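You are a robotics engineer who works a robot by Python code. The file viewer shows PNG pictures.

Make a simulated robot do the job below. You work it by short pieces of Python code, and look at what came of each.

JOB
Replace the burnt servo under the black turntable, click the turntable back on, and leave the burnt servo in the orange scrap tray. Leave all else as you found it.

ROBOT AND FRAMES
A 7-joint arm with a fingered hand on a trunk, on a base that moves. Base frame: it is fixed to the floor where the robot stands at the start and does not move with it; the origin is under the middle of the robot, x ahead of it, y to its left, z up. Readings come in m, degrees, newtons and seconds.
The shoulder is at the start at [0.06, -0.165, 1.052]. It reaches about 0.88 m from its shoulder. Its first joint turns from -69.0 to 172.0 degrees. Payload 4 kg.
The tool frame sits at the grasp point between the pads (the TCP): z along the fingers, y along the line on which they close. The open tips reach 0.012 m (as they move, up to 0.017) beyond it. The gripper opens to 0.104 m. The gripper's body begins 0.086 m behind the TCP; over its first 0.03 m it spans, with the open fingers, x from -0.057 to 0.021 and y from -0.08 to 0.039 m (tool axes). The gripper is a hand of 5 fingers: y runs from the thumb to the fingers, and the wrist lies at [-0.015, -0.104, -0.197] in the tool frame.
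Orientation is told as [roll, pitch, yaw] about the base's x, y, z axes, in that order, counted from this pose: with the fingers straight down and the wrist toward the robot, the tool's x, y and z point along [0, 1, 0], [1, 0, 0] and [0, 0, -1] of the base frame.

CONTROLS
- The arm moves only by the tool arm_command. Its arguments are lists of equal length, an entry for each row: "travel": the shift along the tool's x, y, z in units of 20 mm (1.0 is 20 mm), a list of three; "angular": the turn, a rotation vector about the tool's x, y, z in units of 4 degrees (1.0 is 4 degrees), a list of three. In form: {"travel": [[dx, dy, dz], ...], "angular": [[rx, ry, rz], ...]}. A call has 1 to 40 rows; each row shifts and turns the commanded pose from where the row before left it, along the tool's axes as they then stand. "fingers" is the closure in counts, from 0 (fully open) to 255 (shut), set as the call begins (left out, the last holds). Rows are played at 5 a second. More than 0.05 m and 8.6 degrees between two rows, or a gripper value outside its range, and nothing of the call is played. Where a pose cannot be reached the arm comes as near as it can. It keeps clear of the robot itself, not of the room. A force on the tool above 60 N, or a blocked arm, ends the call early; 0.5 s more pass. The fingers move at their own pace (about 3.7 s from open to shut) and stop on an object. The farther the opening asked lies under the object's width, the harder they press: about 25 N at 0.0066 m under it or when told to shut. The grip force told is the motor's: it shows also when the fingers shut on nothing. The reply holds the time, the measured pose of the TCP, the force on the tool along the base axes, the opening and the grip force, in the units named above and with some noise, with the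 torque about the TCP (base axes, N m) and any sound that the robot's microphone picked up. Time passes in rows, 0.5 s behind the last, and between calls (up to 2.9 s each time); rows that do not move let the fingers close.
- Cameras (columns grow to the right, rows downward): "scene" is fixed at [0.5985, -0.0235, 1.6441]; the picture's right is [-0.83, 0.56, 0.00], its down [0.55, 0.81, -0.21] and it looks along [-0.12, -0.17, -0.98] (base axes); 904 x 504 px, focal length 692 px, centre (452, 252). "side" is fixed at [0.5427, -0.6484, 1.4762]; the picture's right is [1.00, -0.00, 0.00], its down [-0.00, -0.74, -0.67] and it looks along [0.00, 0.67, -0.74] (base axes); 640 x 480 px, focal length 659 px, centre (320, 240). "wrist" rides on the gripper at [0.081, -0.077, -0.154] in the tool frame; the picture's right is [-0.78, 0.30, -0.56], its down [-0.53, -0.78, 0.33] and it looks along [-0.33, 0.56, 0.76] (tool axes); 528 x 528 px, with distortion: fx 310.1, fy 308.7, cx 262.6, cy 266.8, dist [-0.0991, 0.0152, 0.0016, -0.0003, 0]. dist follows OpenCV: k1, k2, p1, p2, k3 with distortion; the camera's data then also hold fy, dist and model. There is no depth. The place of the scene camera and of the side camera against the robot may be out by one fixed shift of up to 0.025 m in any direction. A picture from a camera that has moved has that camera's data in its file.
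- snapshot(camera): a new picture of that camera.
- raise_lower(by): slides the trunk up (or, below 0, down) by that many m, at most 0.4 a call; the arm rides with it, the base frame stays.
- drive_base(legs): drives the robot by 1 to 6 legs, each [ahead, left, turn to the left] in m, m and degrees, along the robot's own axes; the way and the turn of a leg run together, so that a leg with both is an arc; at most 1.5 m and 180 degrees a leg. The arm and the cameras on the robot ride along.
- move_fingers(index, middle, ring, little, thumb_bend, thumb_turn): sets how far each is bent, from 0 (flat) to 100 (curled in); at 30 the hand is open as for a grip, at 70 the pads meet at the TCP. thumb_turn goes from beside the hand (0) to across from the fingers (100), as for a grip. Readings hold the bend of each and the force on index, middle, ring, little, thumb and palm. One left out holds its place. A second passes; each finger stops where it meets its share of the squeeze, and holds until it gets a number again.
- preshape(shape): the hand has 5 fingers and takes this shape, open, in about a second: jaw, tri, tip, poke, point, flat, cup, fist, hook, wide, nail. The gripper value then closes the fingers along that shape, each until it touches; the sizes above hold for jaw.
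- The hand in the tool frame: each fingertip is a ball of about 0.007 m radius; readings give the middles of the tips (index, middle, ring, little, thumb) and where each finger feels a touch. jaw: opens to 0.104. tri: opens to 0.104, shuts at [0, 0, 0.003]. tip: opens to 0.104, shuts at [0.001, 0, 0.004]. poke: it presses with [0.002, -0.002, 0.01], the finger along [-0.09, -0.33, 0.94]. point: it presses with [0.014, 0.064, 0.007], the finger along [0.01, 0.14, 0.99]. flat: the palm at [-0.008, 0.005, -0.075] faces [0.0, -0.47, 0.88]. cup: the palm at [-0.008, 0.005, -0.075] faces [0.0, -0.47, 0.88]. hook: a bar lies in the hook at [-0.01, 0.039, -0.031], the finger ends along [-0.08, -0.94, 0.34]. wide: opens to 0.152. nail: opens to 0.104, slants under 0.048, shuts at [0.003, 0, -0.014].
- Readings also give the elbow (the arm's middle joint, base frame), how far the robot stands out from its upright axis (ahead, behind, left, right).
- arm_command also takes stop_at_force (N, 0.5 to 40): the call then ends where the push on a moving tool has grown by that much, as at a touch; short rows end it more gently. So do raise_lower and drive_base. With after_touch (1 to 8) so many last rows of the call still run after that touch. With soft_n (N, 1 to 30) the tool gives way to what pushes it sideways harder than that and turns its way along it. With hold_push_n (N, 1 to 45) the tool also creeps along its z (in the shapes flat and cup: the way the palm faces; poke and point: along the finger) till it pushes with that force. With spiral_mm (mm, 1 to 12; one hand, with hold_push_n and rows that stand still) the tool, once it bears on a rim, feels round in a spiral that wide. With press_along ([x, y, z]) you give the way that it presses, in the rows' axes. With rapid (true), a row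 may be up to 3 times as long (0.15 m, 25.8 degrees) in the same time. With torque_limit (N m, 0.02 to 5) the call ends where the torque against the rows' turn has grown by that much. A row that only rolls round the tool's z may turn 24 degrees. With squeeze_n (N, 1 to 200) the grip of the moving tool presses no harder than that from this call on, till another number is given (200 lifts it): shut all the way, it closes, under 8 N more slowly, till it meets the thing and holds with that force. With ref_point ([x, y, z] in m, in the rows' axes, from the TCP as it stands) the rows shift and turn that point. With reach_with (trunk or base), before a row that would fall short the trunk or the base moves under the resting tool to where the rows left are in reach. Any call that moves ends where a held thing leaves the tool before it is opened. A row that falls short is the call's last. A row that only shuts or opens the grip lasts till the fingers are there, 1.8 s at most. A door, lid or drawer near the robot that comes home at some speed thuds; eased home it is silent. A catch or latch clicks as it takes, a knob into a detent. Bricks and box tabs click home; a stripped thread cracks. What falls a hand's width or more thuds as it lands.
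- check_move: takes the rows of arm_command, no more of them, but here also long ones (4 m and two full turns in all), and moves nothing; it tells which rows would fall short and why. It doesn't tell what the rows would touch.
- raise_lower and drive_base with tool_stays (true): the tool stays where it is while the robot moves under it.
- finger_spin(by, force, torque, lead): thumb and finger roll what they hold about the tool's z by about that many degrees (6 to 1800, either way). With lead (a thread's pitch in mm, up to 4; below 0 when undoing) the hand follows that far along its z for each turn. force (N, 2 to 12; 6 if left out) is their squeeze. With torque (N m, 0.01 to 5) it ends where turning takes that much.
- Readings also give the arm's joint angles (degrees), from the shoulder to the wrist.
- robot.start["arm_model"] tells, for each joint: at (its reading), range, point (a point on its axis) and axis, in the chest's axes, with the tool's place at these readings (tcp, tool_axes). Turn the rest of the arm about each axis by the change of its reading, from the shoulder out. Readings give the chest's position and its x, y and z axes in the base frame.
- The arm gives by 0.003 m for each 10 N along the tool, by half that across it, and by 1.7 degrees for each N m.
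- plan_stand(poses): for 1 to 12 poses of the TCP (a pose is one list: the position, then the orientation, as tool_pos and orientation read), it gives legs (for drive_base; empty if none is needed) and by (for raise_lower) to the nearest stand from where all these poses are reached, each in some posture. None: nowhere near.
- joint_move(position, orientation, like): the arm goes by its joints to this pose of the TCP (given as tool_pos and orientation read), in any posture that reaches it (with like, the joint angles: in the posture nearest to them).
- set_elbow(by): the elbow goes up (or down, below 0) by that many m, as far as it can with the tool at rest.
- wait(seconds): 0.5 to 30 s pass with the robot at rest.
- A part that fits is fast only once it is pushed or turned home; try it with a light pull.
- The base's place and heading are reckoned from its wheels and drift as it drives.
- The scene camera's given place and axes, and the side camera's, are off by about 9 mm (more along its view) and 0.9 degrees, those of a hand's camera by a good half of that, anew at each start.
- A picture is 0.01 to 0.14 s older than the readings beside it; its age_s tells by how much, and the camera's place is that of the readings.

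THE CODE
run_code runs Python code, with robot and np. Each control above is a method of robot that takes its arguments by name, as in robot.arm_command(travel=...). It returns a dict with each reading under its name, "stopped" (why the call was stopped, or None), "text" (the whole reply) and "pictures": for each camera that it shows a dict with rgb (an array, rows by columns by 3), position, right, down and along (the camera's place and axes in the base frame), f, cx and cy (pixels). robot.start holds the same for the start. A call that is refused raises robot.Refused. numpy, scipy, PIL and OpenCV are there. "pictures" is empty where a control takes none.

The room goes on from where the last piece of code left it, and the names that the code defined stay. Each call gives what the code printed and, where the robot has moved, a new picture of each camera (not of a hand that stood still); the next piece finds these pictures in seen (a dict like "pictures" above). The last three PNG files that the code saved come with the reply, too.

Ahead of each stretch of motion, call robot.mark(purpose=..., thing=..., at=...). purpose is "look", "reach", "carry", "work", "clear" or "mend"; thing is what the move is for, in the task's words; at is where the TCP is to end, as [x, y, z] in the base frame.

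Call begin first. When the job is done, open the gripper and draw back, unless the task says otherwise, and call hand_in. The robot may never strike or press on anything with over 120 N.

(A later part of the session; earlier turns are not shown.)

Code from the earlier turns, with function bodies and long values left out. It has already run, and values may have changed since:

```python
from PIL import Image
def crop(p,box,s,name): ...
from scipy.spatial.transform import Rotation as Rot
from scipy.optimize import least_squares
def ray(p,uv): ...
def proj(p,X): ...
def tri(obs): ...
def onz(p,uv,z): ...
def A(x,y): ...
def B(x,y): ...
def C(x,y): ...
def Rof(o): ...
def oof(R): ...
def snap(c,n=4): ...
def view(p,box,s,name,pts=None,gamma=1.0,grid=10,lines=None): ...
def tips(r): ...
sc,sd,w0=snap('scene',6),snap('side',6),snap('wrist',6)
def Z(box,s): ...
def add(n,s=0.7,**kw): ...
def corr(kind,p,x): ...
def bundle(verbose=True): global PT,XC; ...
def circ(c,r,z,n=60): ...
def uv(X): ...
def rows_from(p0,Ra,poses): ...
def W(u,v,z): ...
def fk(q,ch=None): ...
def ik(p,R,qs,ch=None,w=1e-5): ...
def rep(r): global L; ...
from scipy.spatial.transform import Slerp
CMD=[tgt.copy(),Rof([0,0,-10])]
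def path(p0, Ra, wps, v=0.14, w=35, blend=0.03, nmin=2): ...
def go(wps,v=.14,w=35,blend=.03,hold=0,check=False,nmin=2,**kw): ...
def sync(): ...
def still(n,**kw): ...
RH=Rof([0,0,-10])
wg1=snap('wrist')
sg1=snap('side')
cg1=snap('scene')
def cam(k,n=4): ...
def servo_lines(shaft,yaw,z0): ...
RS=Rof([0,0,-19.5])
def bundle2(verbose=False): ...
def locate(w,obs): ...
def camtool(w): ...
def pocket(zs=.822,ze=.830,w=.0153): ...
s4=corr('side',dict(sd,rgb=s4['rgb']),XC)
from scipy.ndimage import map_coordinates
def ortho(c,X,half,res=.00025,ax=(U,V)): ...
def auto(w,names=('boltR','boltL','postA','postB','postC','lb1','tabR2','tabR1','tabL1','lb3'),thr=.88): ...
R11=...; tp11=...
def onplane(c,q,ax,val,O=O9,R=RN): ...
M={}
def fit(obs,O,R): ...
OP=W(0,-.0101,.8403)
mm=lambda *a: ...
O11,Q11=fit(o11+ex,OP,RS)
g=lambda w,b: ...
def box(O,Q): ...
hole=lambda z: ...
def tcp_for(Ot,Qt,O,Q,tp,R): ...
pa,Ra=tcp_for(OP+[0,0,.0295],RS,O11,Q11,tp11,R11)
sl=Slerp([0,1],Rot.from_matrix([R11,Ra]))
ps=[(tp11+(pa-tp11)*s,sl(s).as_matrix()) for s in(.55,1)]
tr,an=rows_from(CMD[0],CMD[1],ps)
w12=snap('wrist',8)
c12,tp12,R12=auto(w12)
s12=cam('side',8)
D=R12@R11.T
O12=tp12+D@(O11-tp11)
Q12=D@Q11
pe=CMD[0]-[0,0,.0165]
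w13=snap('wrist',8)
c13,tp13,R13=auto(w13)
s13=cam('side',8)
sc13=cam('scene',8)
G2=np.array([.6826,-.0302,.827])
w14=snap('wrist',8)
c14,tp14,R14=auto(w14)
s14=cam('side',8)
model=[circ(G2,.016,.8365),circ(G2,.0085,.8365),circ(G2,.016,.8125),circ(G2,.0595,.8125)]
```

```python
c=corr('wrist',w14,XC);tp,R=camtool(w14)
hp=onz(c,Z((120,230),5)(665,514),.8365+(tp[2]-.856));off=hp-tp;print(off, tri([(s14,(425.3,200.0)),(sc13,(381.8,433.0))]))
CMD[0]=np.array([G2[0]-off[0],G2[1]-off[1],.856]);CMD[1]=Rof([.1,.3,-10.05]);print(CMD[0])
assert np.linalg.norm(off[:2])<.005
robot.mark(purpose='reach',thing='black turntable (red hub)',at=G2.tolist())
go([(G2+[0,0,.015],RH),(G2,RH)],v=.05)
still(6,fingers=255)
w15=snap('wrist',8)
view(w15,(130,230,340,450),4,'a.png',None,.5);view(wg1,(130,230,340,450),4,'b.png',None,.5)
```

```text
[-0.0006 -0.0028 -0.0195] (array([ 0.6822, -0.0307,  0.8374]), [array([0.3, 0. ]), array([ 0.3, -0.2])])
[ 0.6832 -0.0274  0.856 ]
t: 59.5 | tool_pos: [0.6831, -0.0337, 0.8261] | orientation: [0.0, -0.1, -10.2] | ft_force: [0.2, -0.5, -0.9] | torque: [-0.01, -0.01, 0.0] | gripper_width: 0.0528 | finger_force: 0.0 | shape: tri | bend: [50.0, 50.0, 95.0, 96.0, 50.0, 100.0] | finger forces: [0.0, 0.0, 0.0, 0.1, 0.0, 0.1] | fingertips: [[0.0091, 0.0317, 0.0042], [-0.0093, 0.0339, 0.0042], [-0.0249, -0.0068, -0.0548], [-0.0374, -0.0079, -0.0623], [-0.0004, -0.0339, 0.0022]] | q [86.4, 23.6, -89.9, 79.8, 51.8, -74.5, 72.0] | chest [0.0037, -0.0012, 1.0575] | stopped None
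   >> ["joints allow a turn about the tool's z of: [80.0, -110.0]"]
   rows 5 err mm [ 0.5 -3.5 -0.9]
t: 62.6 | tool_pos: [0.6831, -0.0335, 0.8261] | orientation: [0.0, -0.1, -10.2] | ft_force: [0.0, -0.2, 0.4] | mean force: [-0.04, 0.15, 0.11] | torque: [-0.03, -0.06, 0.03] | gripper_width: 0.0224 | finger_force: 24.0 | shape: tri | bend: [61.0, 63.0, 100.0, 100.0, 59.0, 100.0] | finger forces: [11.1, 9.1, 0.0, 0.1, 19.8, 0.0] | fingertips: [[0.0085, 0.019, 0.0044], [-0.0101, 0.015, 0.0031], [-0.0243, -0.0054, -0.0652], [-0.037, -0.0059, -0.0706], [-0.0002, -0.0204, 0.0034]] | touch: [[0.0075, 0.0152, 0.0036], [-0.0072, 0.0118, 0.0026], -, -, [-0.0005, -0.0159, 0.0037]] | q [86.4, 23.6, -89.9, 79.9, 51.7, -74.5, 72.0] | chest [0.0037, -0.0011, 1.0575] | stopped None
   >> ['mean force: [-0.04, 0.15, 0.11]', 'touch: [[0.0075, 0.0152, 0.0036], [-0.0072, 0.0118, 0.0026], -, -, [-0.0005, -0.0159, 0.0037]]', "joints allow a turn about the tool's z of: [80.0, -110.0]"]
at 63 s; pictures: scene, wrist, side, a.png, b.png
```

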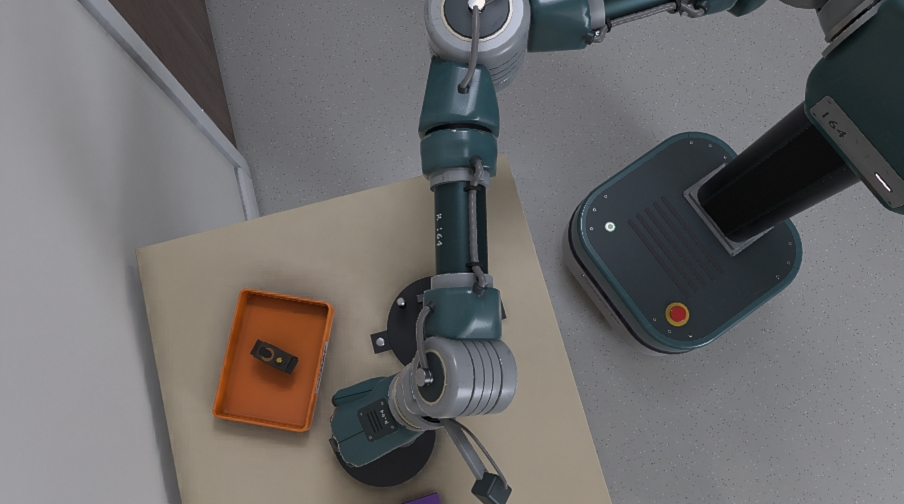

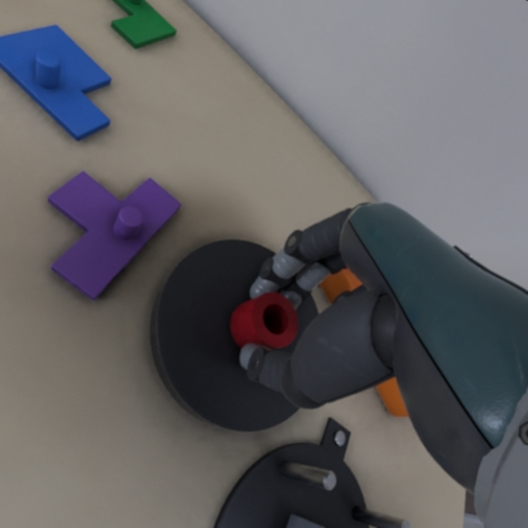

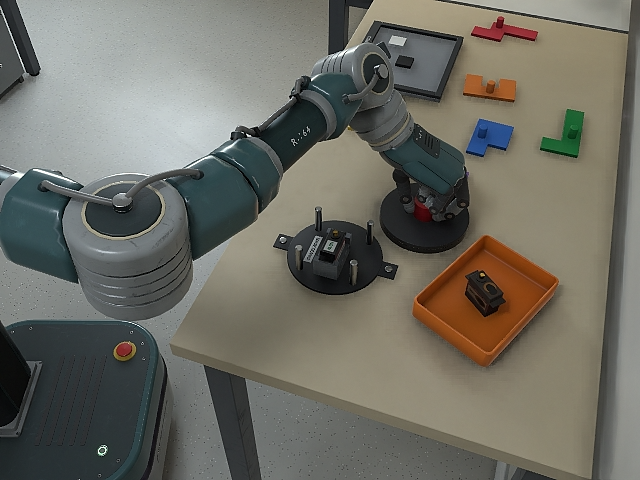

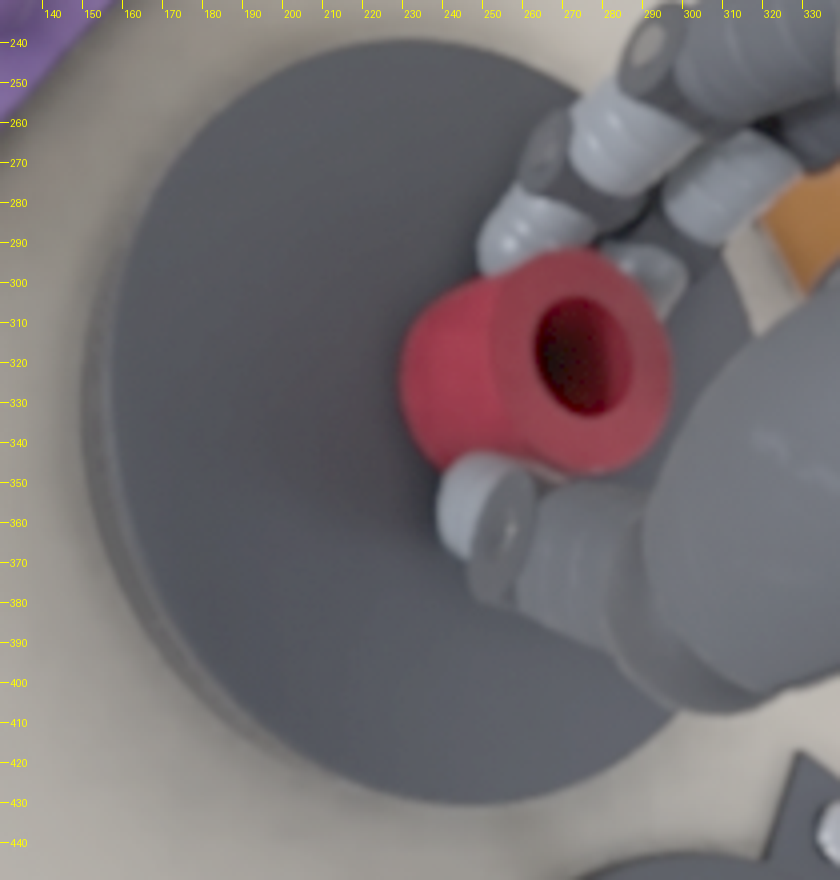

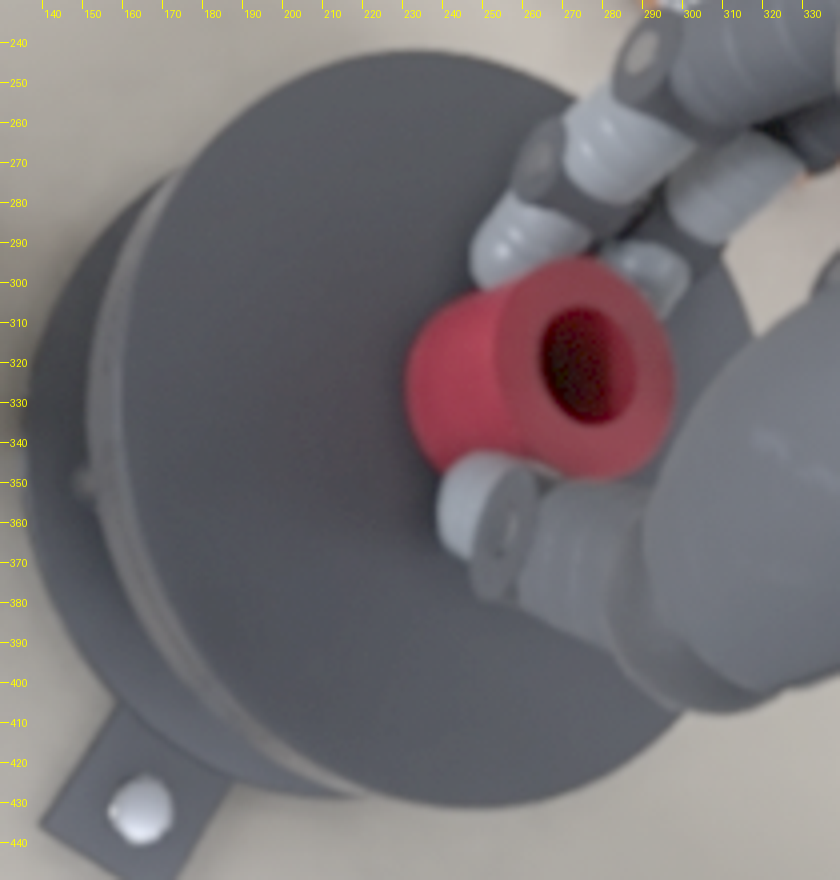

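```python
CMD[0]=np.array([.6831,-.0335,.8262])
robot.mark(purpose='carry',thing='black turntable',at=[.5614,-.098,.8635])
HV2=np.array([.5612,-.0983,.875])
go([(np.r_[CMD[0][:2],.903],RH),(np.r_[HV2[:2],.903],RH),(HV2,RH)],v=.09,blend=.02,hold=3)
w16=snap('wrist',8);s16=cam('side',8);e16=cam('scene',8);L16=L
c16,tp16,R16=auto(w16,names=('boltR','tabR1','tabR2'));print(uv(tp16),oof(R16))
cg,tpg,Rg=auto(wg1,names=('boltR','tabR1','tabR2'));print(uv(tpg),oof(Rg))
view(w16,(120,230,340,460),4,'a.png',None,.5);view(s16,(265,165,405,305),7,'b.png',None,.45)
```

```text
t: 66.4 | tool_pos: [0.5607, -0.0965, 0.876] | orientation: [0.0, -0.1, -10.2] | ft_force: [-0.6, 0.7, -1.3] | mean force: [0.29, 0.19, -1.23] | torque: [0.0, 0.02, -0.01] | gripper_width: 0.0217 | finger_force: 24.9 | shape: tri | bend: [61.0, 63.0, 100.0, 100.0, 59.0, 100.0] | finger forces: [13.1, 11.7, 0.0, 0.1, 23.0, 0.1] | fingertips: [[0.0085, 0.0195, 0.0036], [-0.0092, 0.0159, 0.0035], [-0.0256, -0.0057, -0.0655], [-0.0367, -0.0062, -0.0706], [-0.0002, -0.0204, 0.0034]] | touch: [[0.0069, 0.0155, 0.004], [-0.0056, 0.013, 0.0033], -, -, [0.0003, -0.0156, 0.0031]] | q [90.3, 43.2, -87.5, 112.6, 54.6, -85.8, 80.2] | chest [0.0038, -0.0037, 1.0574] | stopped None
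   >> ['mean force: [0.29, 0.19, -1.23]', 'touch: [[0.0069, 0.0155, 0.004], [-0.0056, 0.013, 0.0033], -, -, [0.0003, -0.0156, 0.0031]]', "joints allow a turn about the tool's z of: [130.0, -220.0]"]
   rows 18 err mm [-0.5  1.8  1. ]
{'boltR': 0.99, 'tabR1': 1.0, 'tabR2': 1.0}
locate shift [-0.   1.4 -0. ] res [-0.1 -0.1  0.   0.2 -0.  -0.1] tcp [ 0.5614 -0.0967  0.8747]
[-0.0001  0.0002  0.8747] [ -0.017   -0.1186 -10.014 ]
{'boltR': 0.99, 'tabR1': 1.0, 'tabR2': 1.0}
locate shift [0.2 0.1 0.1] res [ 0.  -0.1 -0.1  0.2  0.1 -0.1] tcp [ 0.561  -0.0963  0.8644]
[-0.0006  0.0004  0.8644] [ 0.0637 -0.1631 -9.7647]
at 66 s; pictures: scene, wrist, side, a.png, b.png
```

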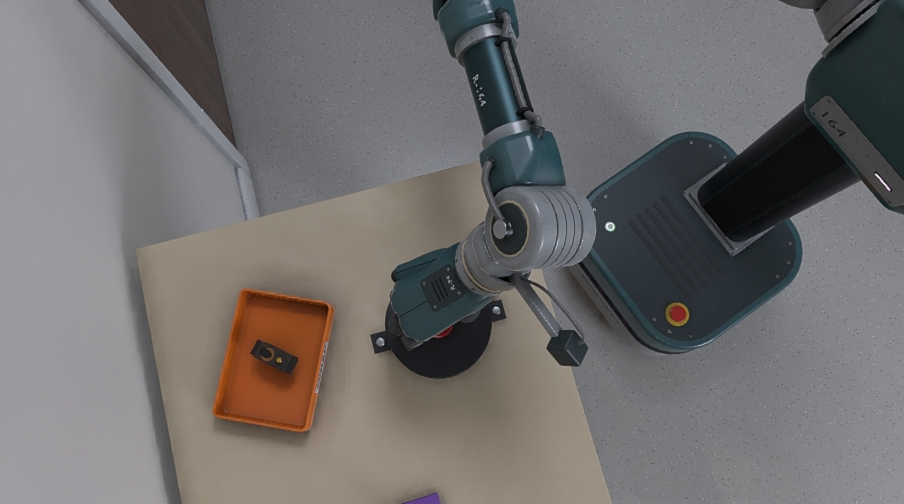

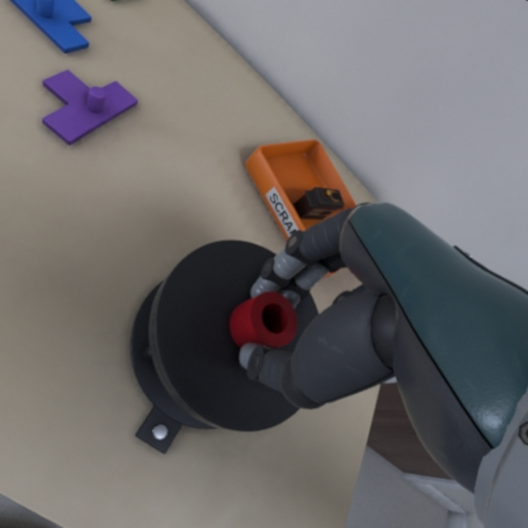

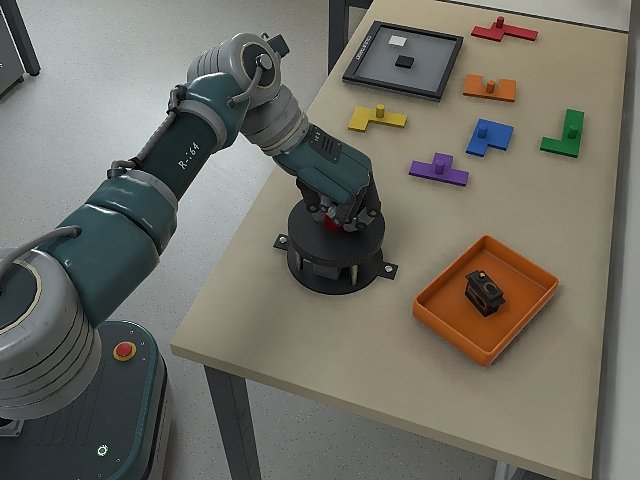

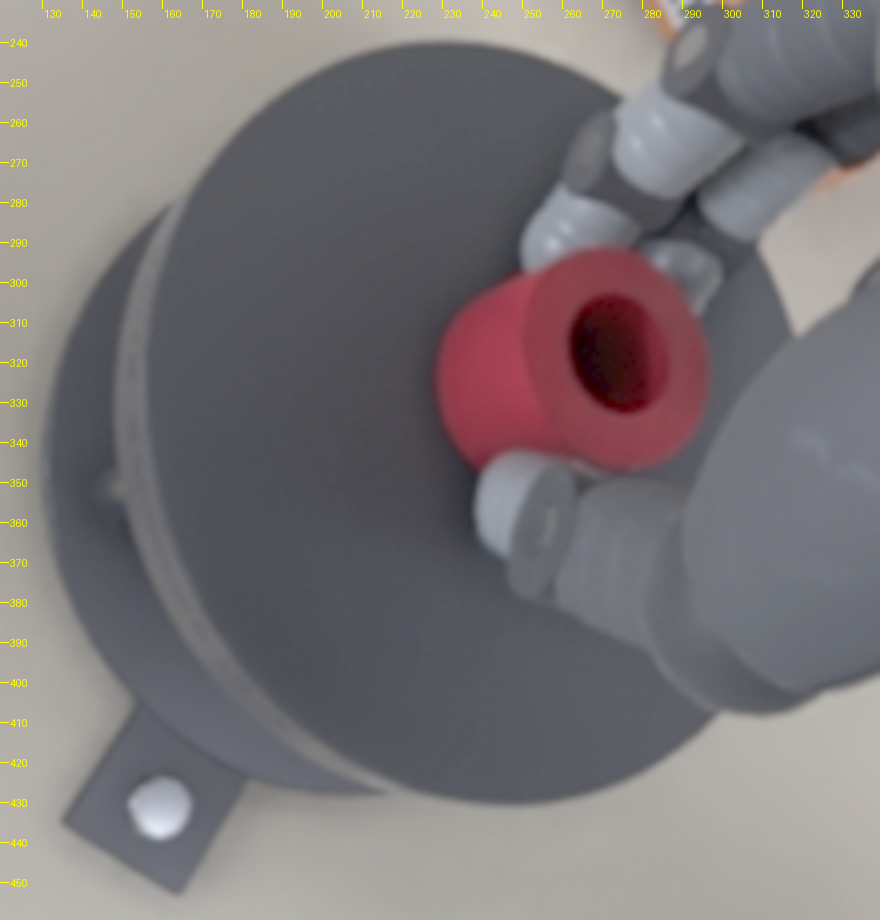

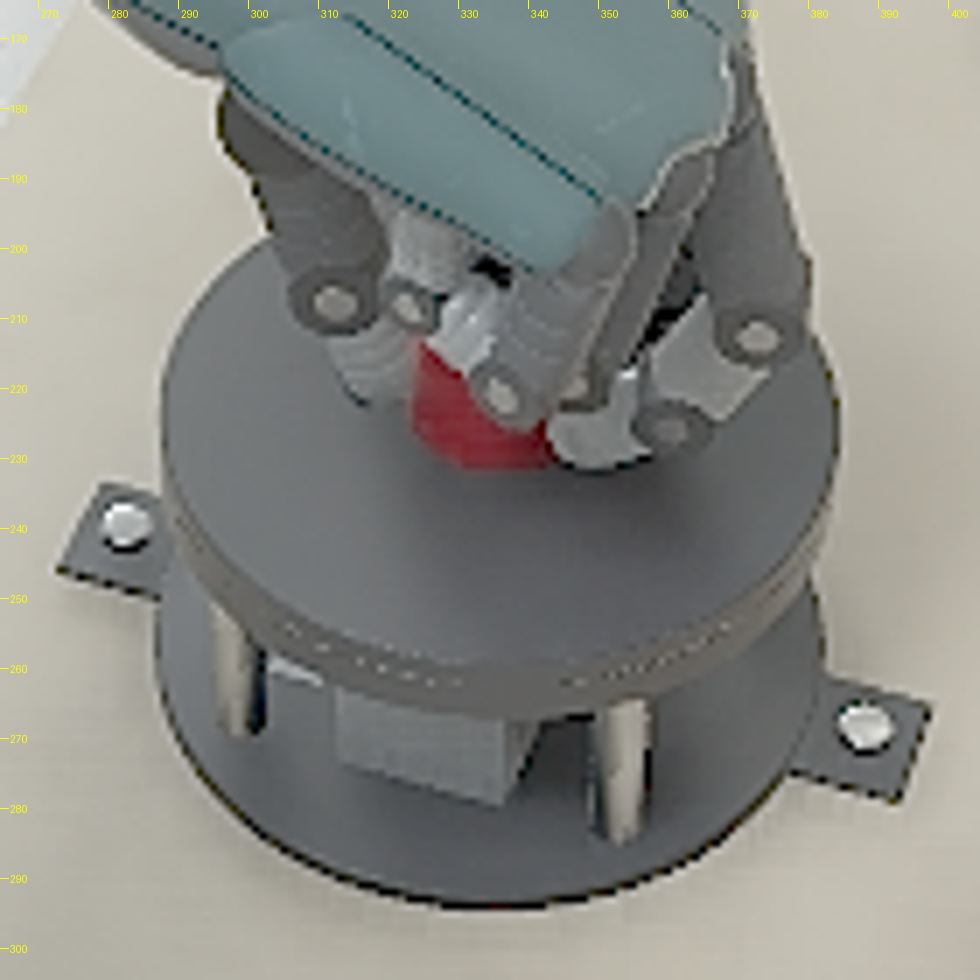

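```python
def ring(C,n,r,dz,t):
    a=np.cross([0,1,0],n);a/=np.linalg.norm(a);b=np.cross(n,a)
    return C+n*dz+r*(np.cos(t)[:,None]*a+np.sin(t)[:,None]*b)
def edges(c,C,n,r,dz,kind):
    t=np.linspace(0,2*np.pi,120,endpoint=False);q=proj(c,ring(C,n,r,dz,t));tg=proj(c,ring(C,n,r,dz,t+.001))-q
    nr=np.stack([tg[:,1],-tg[:,0]],1);nr/=np.linalg.norm(nr,axis=1)[:,None];nr*=np.sign(((q-q.mean(0))*nr).sum(1))[:,None]
    s=np.arange(-4,4.01,.25);out=[];img=c['rgb'].astype(float)
    X=ring(C,n,r,dz,t)
    for i in range(len(t)):
        P=q[i]+s[:,None]*nr[i];v=np.stack([map_coordinates(img[:,:,k],[P[:,1],P[:,0]],order=1) for k in range(3)],1)
        facing=(c['position']-X[i])@(X[i]-C-n*dz)/r/np.linalg.norm(c['position']-X[i])
        if kind=='hole': y=v[:,0];ok=y[-1]-y[0]>20
        else:
            y=v.mean(1);ok=y[0]<70 and y[-4:].min()>y[0]+35 and v[-1,0]>v[-1,2]+5 and v[-1,0]<v[-1,1]*1.25 and (facing<-.02 if kind=='top' else facing>.1)
        if not ok: continue
        m=(y[:3].mean()+y[-3:].mean())/2;j=np.where((y[:-1]<m)&(y[1:]>=m))[0]
        if len(j)!=1: continue
        j=j[0];out.append((t[i],q[i]+nr[i]*(s[j]+.25*(m-y[j])/(y[j+1]-y[j])),nr[i]))
    return [np.array(z) for z in zip(*out)]
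def fitdisc(cams,C):
    x=np.r_[C,0,0]
    N=lambda x:np.array([x[3],x[4],1])/np.linalg.norm([x[3],x[4],1])
    for it in range(3):
        E=[]
        for c in cams:
            E.append((c,.06,0,edges(c,x[:3],N(x),.06,0,'top')))
            if 'dist' in c: E.append((c,.0085,.024,edges(c,x[:3],N(x),.0085,.024,'hole')))
        E=[e for e in E if len(e[3])]
        f=lambda x:np.concatenate([((proj(c,ring(x[:3],N(x),r,dz,e[0]))-e[1])*e[2]).sum(1) for c,r,dz,e in E])
        r=least_squares(f,x,x_scale=.001,loss='soft_l1',f_scale=.3);x=r.x
    print('disc uv mm',np.round(uv(x[:3])*1000,2),'tilt deg',np.round(np.degrees(x[3:]),2),[len(e[3][0]) for e in E],'rms',r.fun.std().round(2))
    return x
xg=fitdisc([cg,corr('side',sg1,XC),corr('scene',cg1,XC)],W(0,0,.850))
x16=fitdisc([c16,s16,e16],W(0,.001,.861))
xg1=fitdisc([cg],W(0,0,.850));x161=fitdisc([c16],W(0,.001,.861))
xg2=fitdisc([corr('side',sg1,XC),corr('scene',cg1,XC)],W(0,0,.850));x162=fitdisc([s16,e16],W(0,.001,.861))
```

```text
disc uv mm [  0.32  -0.2  849.18] tilt deg [ 0.25 -0.26] [44, 112, 29, 25] rms 0.6
disc uv mm [  0.27   1.98 860.91] tilt deg [1.01 0.53] [46, 120, 28, 31] rms 0.67
disc uv mm [  0.35  -0.21 849.17] tilt deg [ 0.24 -0.25] [44, 110] rms 0.48
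disc uv mm [  0.4    1.9  860.78] tilt deg [0.95 0.6 ] [46, 120] rms 0.69
disc uv mm [  0.18   0.33 849.1 ] tilt deg [0.67 1.53] [29, 30] rms 0.73
disc uv mm [ -0.05   1.54 861.09] tilt deg [0.03 0.25] [28, 28] rms 0.71
at 66 s; pictures: none, as the robot has not moved
```

```python
def fitdisc(cams,C,rd=.06,rh=.0085,hh=.024,cal=False):
    x=np.r_[C,0,0,rd,rh,hh]
    N=lambda x:np.array([x[3],x[4],1])/np.linalg.norm([x[3],x[4],1])
    for it in range(3):
        E=[]
        for c in cams:
            E.append((c,0,edges(c,x[:3],N(x),x[5],0,'top')))
            if 'dist' in c: E.append((c,1,edges(c,x[:3],N(x),x[6],x[7],'hole')))
        E=[e for e in E if len(e[2])]
        def f(x):
            r=[((proj(c,ring(x[:3],N(x),x[5+k],k*x[7],e[0]))-e[1])*e[2]).sum(1) for c,k,e in E]
            r.append(x[3:5]*1e5 if cal else (x[5:]-[rd,rh,hh])*1e6)
            return np.concatenate(r)
        r=least_squares(f,x,x_scale=.001,loss='soft_l1',f_scale=.3);x=r.x
    print('disc uv mm',np.round(uv(x[:3])*1000,2),'tilt deg',np.round(np.degrees(x[3:5]),2),x[5:]*1000,[len(e[2][0]) for e in E],'mad',np.median(abs(r.fun)).round(2))
    return x
refc=[cg,corr('side',sg1,XC),corr('scene',cg1,XC)]
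xg=fitdisc(refc,W(0,0,.850),cal=True);DP=xg[5:]
xg=fitdisc(refc,W(0,0,.850),*DP)
x16=fitdisc([c16,s16,e16],W(0,.001,.861),*DP)
fitdisc(refc[1:],W(0,0,.850),*DP);fitdisc([s16,e16],W(0,.001,.861),*DP);
```

```text
disc uv mm [  0.19  -0.07 849.08] tilt deg [0. 0.] [59.985   8.5269 24.6616] [44, 106, 29, 26] mad 0.1
disc uv mm [  0.19  -0.08 849.08] tilt deg [0.05 0.05] [59.985   8.5269 24.6616] [44, 106, 29, 26] mad 0.1
disc uv mm [  0.15   2.06 860.83] tilt deg [0.78 0.83] [59.985   8.5268 24.6616] [46, 114, 28, 34] mad 0.13
disc uv mm [  0.3    0.69 849.21] tilt deg [1.21 2.37] [59.985   8.5269 24.6616] [29, 33] mad 0.12
disc uv mm [ -0.04   1.59 861.16] tilt deg [0.11 0.45] [59.985   8.5269 24.6616] [28, 29] mad 0.08
at 66 s; pictures: none, as the robot has not moved
```

```python
n=np.array([x16[3]*.75,x16[4]*.75,1]);n/=np.linalg.norm(n)
D=Rot.from_rotvec(np.cross(n,[0,0,1])).as_matrix()
seat=xg[:3]+D@(tp16-x16[:3]);Rb=D@R16;print(seat,oof(Rb))
CMD[0],CMD[1]=tp16.copy(),R16.copy()
sl=Slerp([0,1],Rot.from_matrix([R16,Rb]))
top=seat+[0,0,.0105]
ps=[(tp16+(top-tp16)*s,sl(s).as_matrix()) for s in(.55,1)]+[(seat+[0,0,z],Rb) for z in np.arange(.009,-.0081,-.0017)]
tr,an=rows_from(CMD[0],CMD[1],ps)
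robot.mark(purpose='work',thing='black turntable',at=seat.tolist())
rep(robot.arm_command(travel=tr,angular=an,stop_at_force=18))
w17=snap('wrist',8);s17=cam('side',8);e17=cam('scene',8)
c17,tp17,R17=auto(w17,names=('boltR','tabR1','tabR2'));print(uv(tp17),oof(R17))
x17=fitdisc([c17,s17,e17],tp17+(x16[:3]-tp16),*DP)
view(w17,(120,230,340,460),4,'a.png',None,.5);view(s17,(265,165,405,305),7,'b.png',None,.45);view(sg1,(265,165,405,305),7,'c.png',None,.45)
```

```text
[ 0.5605 -0.0989  0.8629] [  0.6967  -0.5846 -10.0184]
t: 69.2 | tool_pos: [0.5618, -0.0992, 0.863] | orientation: [0.8, -0.7, -10.3] | ft_force: [-0.4, 0.9, 9.9] | torque: [0.0, 0.05, -0.03] | gripper_width: 0.0213 | finger_force: 24.5 | shape: tri | bend: [61.0, 63.0, 100.0, 100.0, 59.0, 100.0] | finger forces: [12.6, 12.9, 0.1, 0.1, 25.0, 0.0] | fingertips: [[0.0085, 0.0181, 0.0034], [-0.0092, 0.0159, 0.0035], [-0.0256, -0.0057, -0.0655], [-0.0367, -0.0062, -0.0706], [-0.0002, -0.0204, 0.0034]] | touch: [[0.0069, 0.0154, 0.0039], [-0.0061, 0.013, 0.0046], -, -, [0.0015, -0.0167, 0.0032]] | q [88.4, 44.2, -87.8, 113.4, 52.3, -84.1, 81.1] | chest [0.0015, -0.0021, 1.0578] | stopped None
   >> ['touch: [[0.0069, 0.0154, 0.0039], [-0.0061, 0.013, 0.0046], -, -, [0.0015, -0.0167, 0.0032]]', "joints allow a turn about the tool's z of: [110.0, -220.0]", 'heard: snap']
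{'boltR': 0.99, 'tabR1': 1.0, 'tabR2': 1.0}
locate shift [-0.1  2.2 -0.3] res [ 0.1 -0.1 -0.2  0.2 -0.  -0.1] tcp [ 0.5606 -0.0988  0.8625]
[-0.0001 -0.0021  0.8625] [ 0.8483 -0.762  -9.938 ]
disc uv mm [  0.22   0.13 849.15] tilt deg [0.03 0.05] [59.985   8.5268 24.6616] [46, 116, 27, 25] mad 0.15
at 69 s; pictures: scene, wrist, side, a.png, b.png, c.png
```

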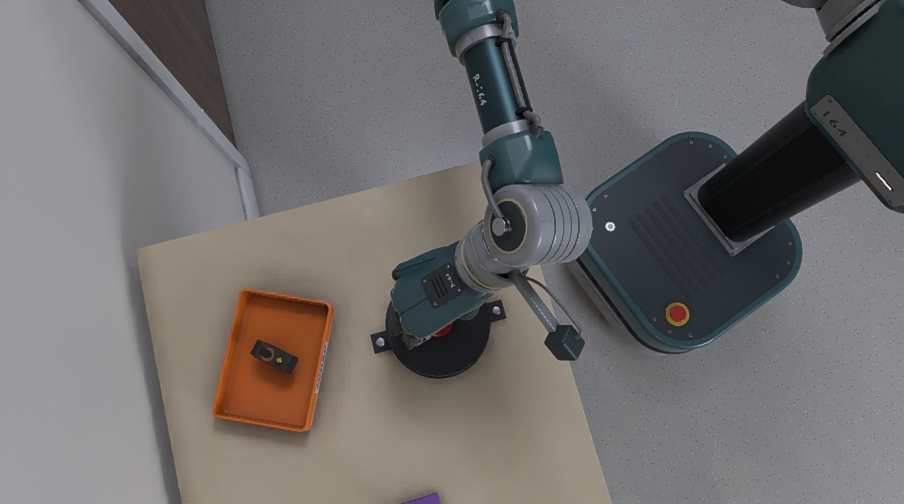

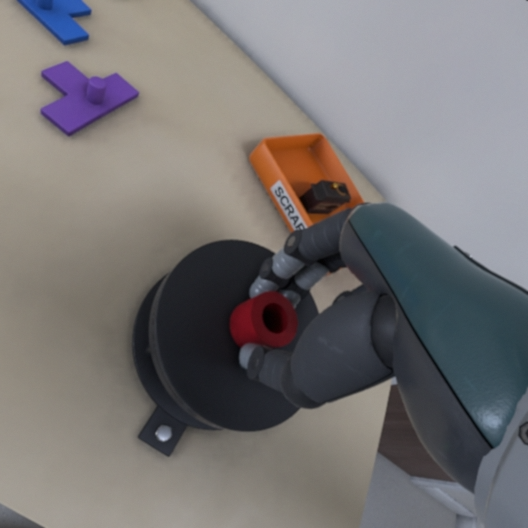

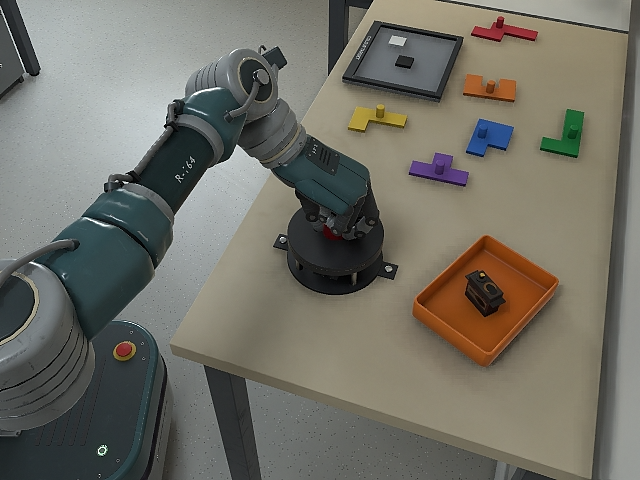

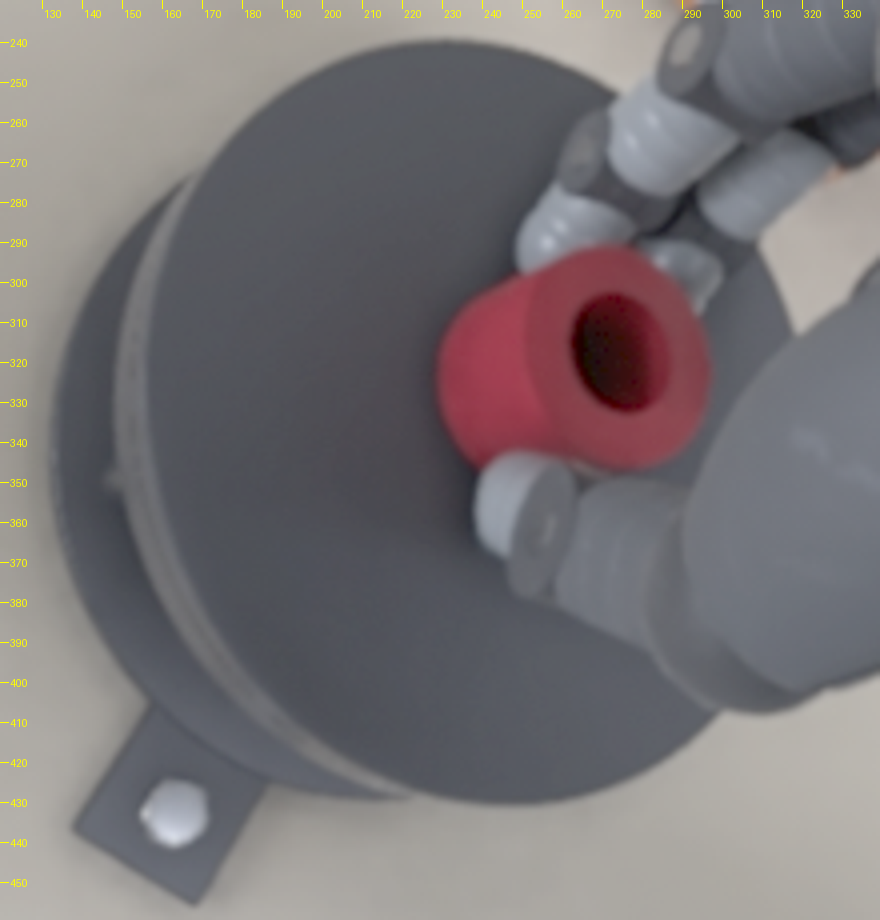

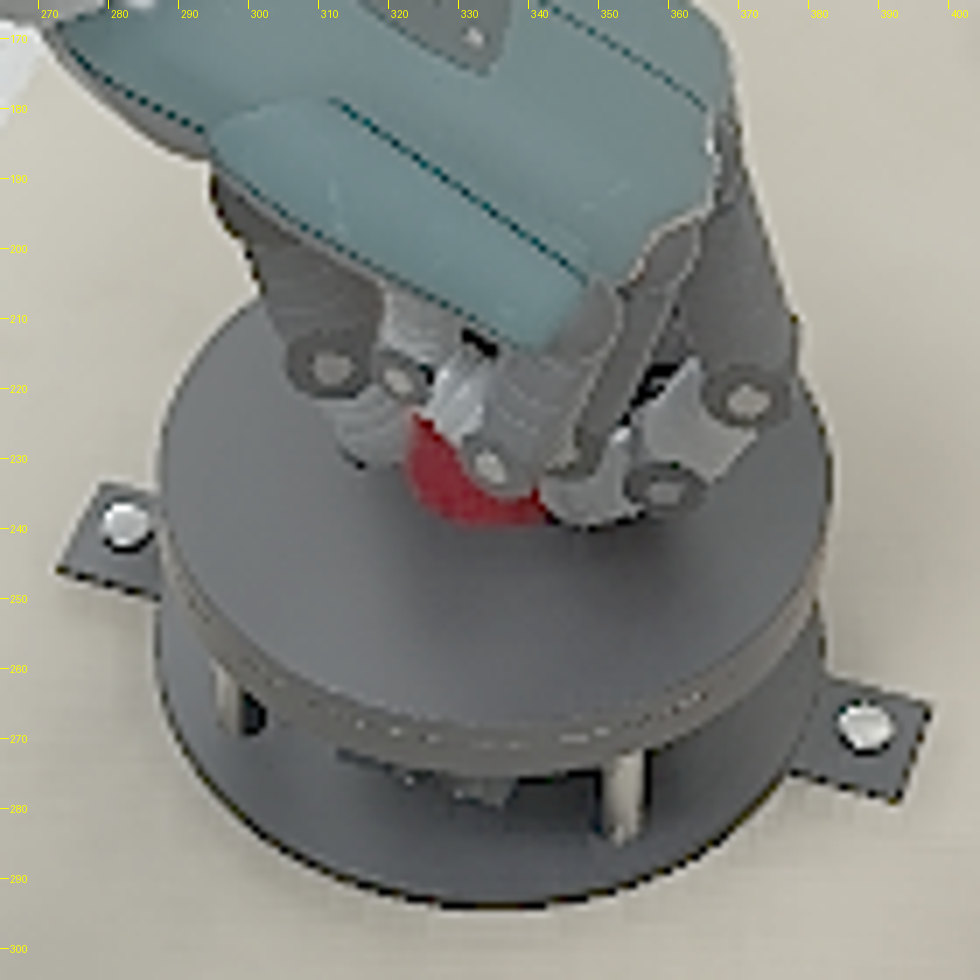

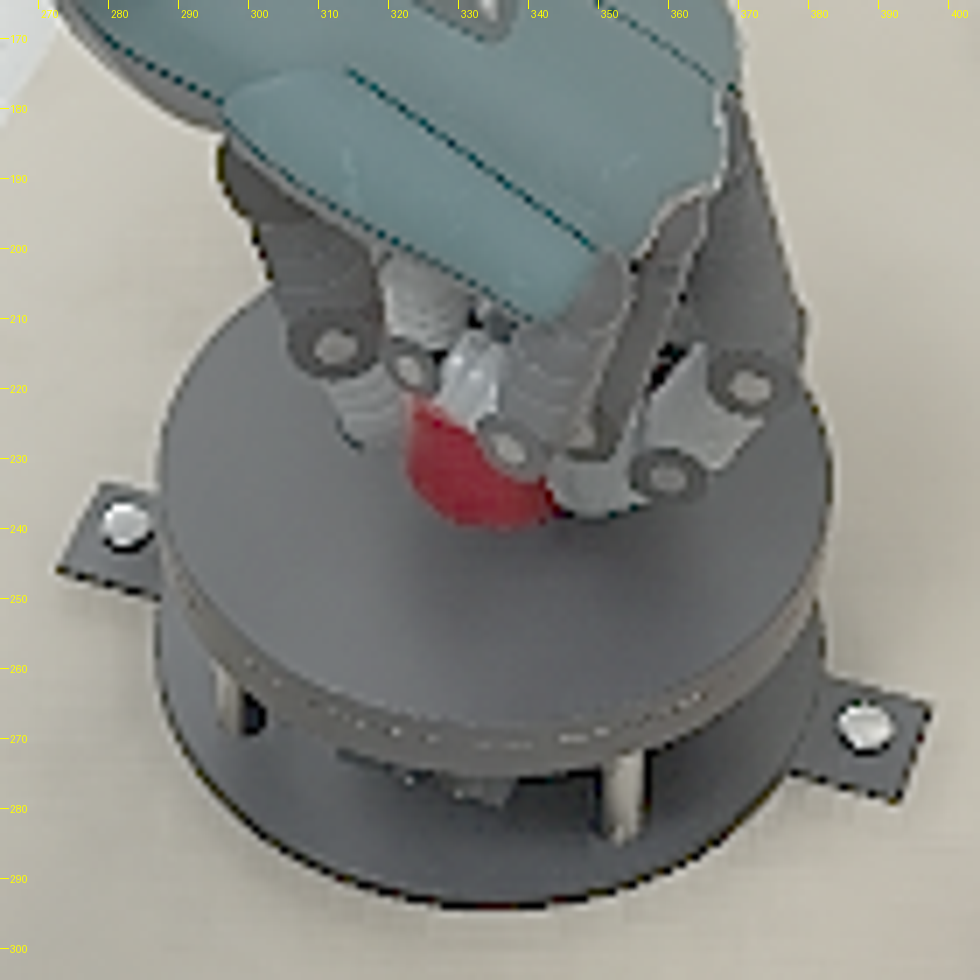

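```python
CMD[0],CMD[1]=ps[-1]
robot.mark(purpose='work',thing='black turntable',at=(seat+[0,0,.001]).tolist())
go([(CMD[0]+[0,0,.007],Rb)],v=.006,stop_at_force=12,hold=3)
```

```text
t: 71.6 | tool_pos: [0.5603, -0.0985, 0.8638] | orientation: [0.6, -0.4, -10.1] | ft_force: [1.8, 0.8, -0.9] | mean force: [1.46, 1.49, -1.01] | torque: [0.0, -0.04, -0.01] | gripper_width: 0.0208 | finger_force: 25.4 | shape: tri | bend: [61.0, 63.0, 100.0, 100.0, 59.0, 100.0] | finger forces: [12.8, 11.1, 0.1, 0.1, 21.2, 0.1] | fingertips: [[0.0087, 0.0191, 0.0042], [-0.0091, 0.0178, 0.0031], [-0.0256, -0.0057, -0.0655], [-0.0367, -0.0062, -0.0706], [-0.0002, -0.0204, 0.0034]] | touch: [[0.0063, 0.015, 0.0043], [-0.0072, 0.0128, 0.0036], -, -, [-0.0005, -0.0148, 0.0034]] | q [88.6, 44.1, -87.6, 113.4, 52.7, -84.5, 80.9] | chest [0.0047, -0.0017, 1.0555] | stopped None
   >> ['mean force: [1.46, 1.49, -1.01]', 'touch: [[0.0063, 0.015, 0.0043], [-0.0072, 0.0128, 0.0036], -, -, [-0.0005, -0.0148, 0.0034]]', "joints allow a turn about the tool's z of: [110.0, -220.0]"]
   rows 11 err mm [-0.2  0.4  1.9]
at 72 s; pictures: scene, wrist, side
```

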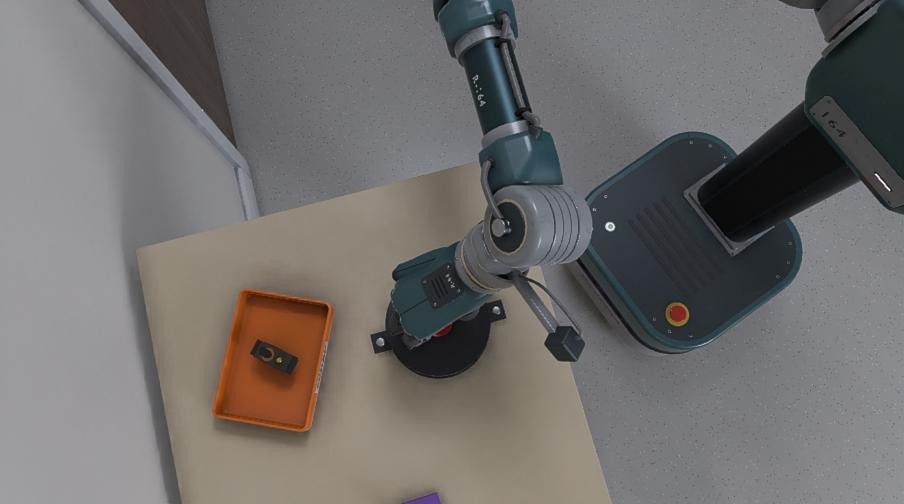

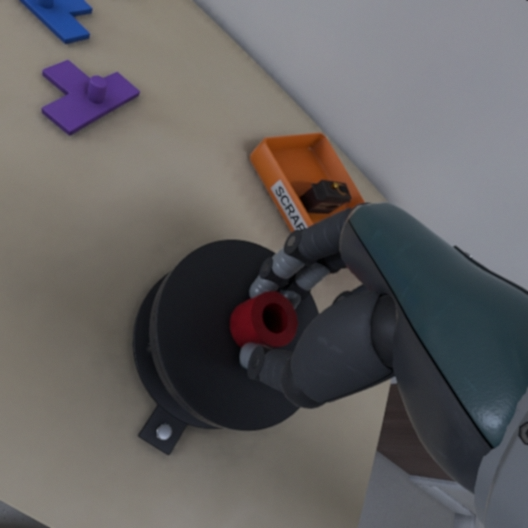

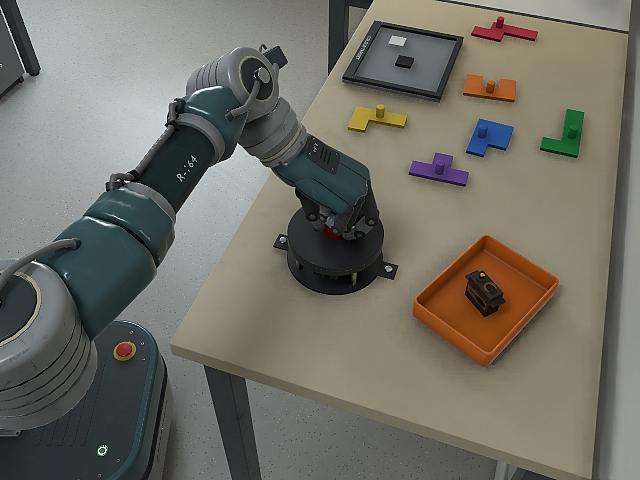

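```python
go([(CMD[0]+[0,0,.0017],Rb)],v=.005,stop_at_force=3.5,hold=4)
w18=snap('wrist',8);s18=cam('side',8);e18=cam('scene',8)
c18,tp18,R18=auto(w18,names=('boltR','tabR1','tabR2'));print(uv(tp18),oof(R18))
x18=fitdisc([c18,s18,e18],x17[:3],*DP)
```

```text
t: 73.1 | tool_pos: [0.5605, -0.0986, 0.8638] | orientation: [0.6, -0.3, -10.1] | ft_force: [-0.5, 1.9, -2.4] | torque: [-0.01, -0.03, 0.05] | gripper_width: 0.0215 | finger_force: 25.1 | shape: tri | bend: [61.0, 63.0, 100.0, 100.0, 59.0, 100.0] | finger forces: [12.9, 9.7, 0.0, 0.1, 21.8, 0.0] | fingertips: [[0.0088, 0.0175, 0.0044], [-0.0091, 0.0162, 0.0031], [-0.0256, -0.0057, -0.0655], [-0.0367, -0.0062, -0.0706], [-0.0002, -0.0204, 0.0034]] | touch: [[0.0074, 0.0146, 0.0039], [-0.0077, 0.0125, 0.0029], -, -, [0.0011, -0.0159, 0.0028]] | q [88.5, 44.1, -87.5, 113.3, 52.8, -84.5, 80.7] | chest [0.0045, -0.0017, 1.0555] | stopped stopped in row 5: the force on the tool changed by as much as was asked; the commanded pose now lies on the row's line, as far along as the tool got
   >> ['touch: [[0.0074, 0.0146, 0.0039], [-0.0077, 0.0125, 0.0029], -, -, [0.0011, -0.0159, 0.0028]]', "joints allow a turn about the tool's z of: [110.0, -220.0]", "stopped in row 5: the force on the tool changed by as much as was asked; the commanded pose now lies on the row's line, as far along as the tool got"]
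   rows 8 err mm [-0.   0.3  0.2]
{'boltR': 0.99, 'tabR1': 1.0, 'tabR2': 1.0}
locate shift [ 0.2  0.9 -0.3] res [ 0.  -0.  -0.1  0.1  0.  -0.1] tcp [ 0.5605 -0.0984  0.8644]
[-0.0003 -0.0017  0.8644] [ 0.6506 -0.3374 -9.9165]
disc uv mm [  0.28   0.36 850.18] tilt deg [0.06 0.09] [59.985   8.5268 24.6616] [46, 120, 28, 25] mad 0.2
at 73 s; pictures: scene, wrist, side
```

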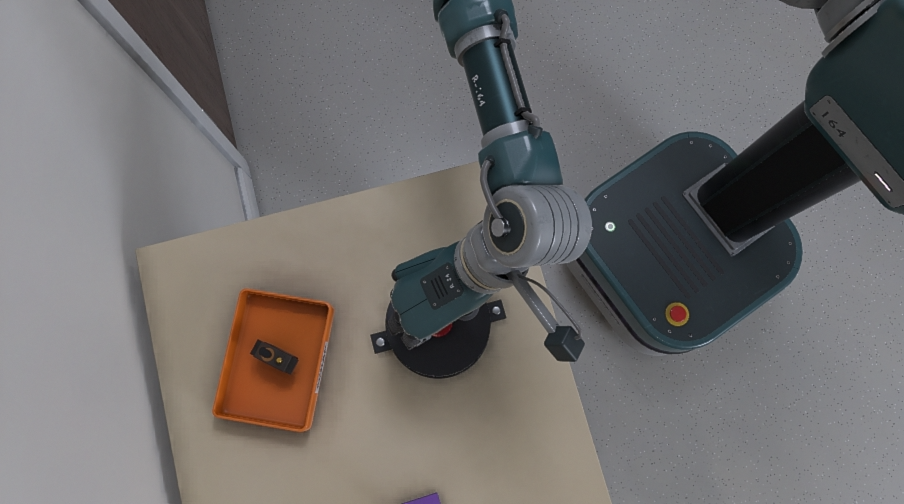

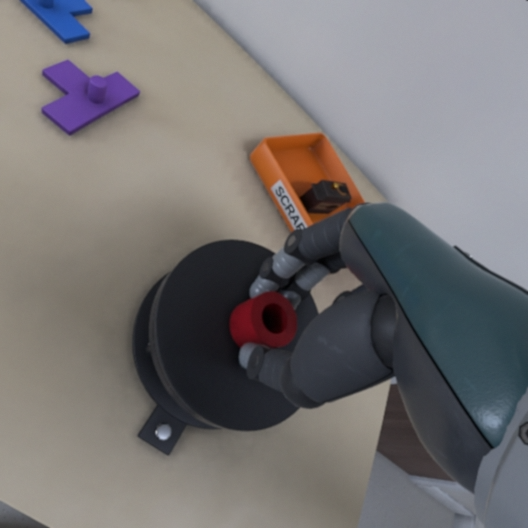

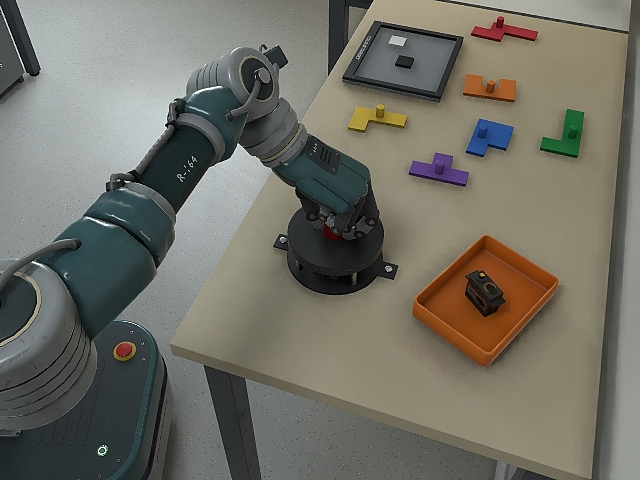

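```python
robot.mark(purpose='work',thing='black turntable',at=seat.tolist())
go([(CMD[0]-[0,0,.003],CMD[1])],v=.01)
END=np.array([.48,-.22,.98])
robot.mark(purpose='clear',thing='black turntable',at=END.tolist())
still(3,fingers=110)
p=CMD[0].copy()
go([(np.r_[p[:2],.94],None),(END,Rof([0,0,-5]))],v=.14,blend=.035,fingers=0,hold=1)
sf=cam('side',8);ef=cam('scene',8)
fitdisc([sf,ef],x17[:3],*DP);fitdisc([corr('side',sd,XC),corr('scene',sc,XC)],x17[:3],*DP)
def pair(p,q,box,s,name):
    view(p,box,s,'t1.png',None,.55);view(q,box,s,'t2.png',None,.55)
    im=np.hstack([np.array(Image.open(f)) for f in('t1.png','t2.png')])
    import os;os.remove('t1.png');os.remove('t2.png');Image.fromarray(im).save(name)
pair(sd,sf,(270,185,405,300),5,'a.png');pair(sc,ef,(365,262,510,385),5,'b.png')
Image.fromarray(np.clip(abs(sf['rgb'].astype(int)-sd['rgb'])*3,0,255).astype(np.uint8)).save('c.png')
```

```text
t: 74.0 | tool_pos: [0.5605, -0.0985, 0.8635] | orientation: [0.7, -0.5, -9.8] | ft_force: [0.6, 0.7, 1.3] | torque: [0.03, -0.01, 0.04] | gripper_width: 0.0217 | finger_force: 24.7 | shape: tri | bend: [61.0, 63.0, 100.0, 100.0, 59.0, 100.0] | finger forces: [13.2, 10.5, 0.1, 0.0, 22.0, 0.0] | fingertips: [[0.0088, 0.0175, 0.0044], [-0.0091, 0.0162, 0.0031], [-0.0256, -0.0057, -0.0655], [-0.0367, -0.0062, -0.0706], [-0.0002, -0.0204, 0.0034]] | touch: [[0.007, 0.0146, 0.0029], [-0.007, 0.0127, 0.0045], -, -, [0.0009, -0.0162, 0.0031]] | q [88.4, 44.0, -87.5, 113.3, 52.6, -84.4, 80.7] | chest [0.0034, -0.0024, 1.057] | stopped None
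   >> ['touch: [[0.007, 0.0146, 0.0029], [-0.007, 0.0127, 0.0045], -, -, [0.0009, -0.0162, 0.0031]]', "joints allow a turn about the tool's z of: [110.0, -220.0]"]
   rows 4 err mm [0.  0.1 2.7]
t: 76.1 | tool_pos: [0.5601, -0.099, 0.8617] | orientation: [0.7, -0.4, -10.2] | ft_force: [-1.2, -0.9, 3.8] | mean force: [-0.32, -0.03, 2.61] | torque: [-0.02, 0.07, 0.02] | gripper_width: 0.0578 | finger_force: 5.6 | shape: tri | bend: [48.0, 49.0, 95.0, 96.0, 47.0, 100.0] | finger forces: [0.0, 1.5, 0.1, 0.1, 2.7, 0.0] | fingertips: [[0.0078, 0.0368, 0.0045], [-0.0095, 0.035, 0.0036], [-0.0249, -0.0067, -0.0564], [-0.0359, -0.0083, -0.062], [0.0008, -0.0374, 0.003]] | touch: [-, [-0.0131, 0.0347, 0.0126], -, -, [0.004, -0.0421, 0.0119]] | q [88.4, 44.0, -87.5, 113.3, 52.6, -84.5, 80.8] | chest [0.003, -0.0025, 1.0569] | stopped None
   >> ['mean force: [-0.32, -0.03, 2.61]', 'touch: [-, [-0.0131, 0.0347, 0.0126], -, -, [0.004, -0.0421, 0.0119]]', "joints allow a turn about the tool's z of: [110.0, -220.0]"]
t: 78.5 | tool_pos: [0.4802, -0.2211, 0.9792] | orientation: [0.0, 0.0, -5.2] | ft_force: [0.0, -0.2, -0.8] | torque: [0.01, 0.02, -0.03] | gripper_width: 0.0975 | finger_force: 0.0 | shape: tri | bend: [31.0, 30.0, 95.0, 96.0, 34.0, 97.0] | finger forces: [0.0, 0.0, 0.0, 0.1, 0.0, 0.0] | fingertips: [[0.008, 0.0577, 0.0038], [-0.0088, 0.0587, 0.0039], [-0.0253, -0.0074, -0.0552], [-0.0359, -0.0083, -0.062], [0.0, -0.0593, 0.0013]] | q [99.7, 68.6, -76.4, 124.8, 73.3, -88.5, 59.7] | chest [0.0018, -0.005, 1.0547] | stopped None
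   >> ["joints allow a turn about the tool's z of: [130.0, -210.0]"]
   rows 11 err mm [ 0.2 -1.1 -0.8]
disc uv mm [  0.16   0.05 848.66] tilt deg [ 0.35 -0.41] [59.985   8.5269 24.6616] [46, 62] mad 0.08
disc uv mm [  0.06  -0.25 848.59] tilt deg [-0.16 -0.68] [59.985   8.5269 24.6616] [49, 62] mad 0.06
at 88 s; pictures: scene, wrist, side, a.png, b.png, c.png
```

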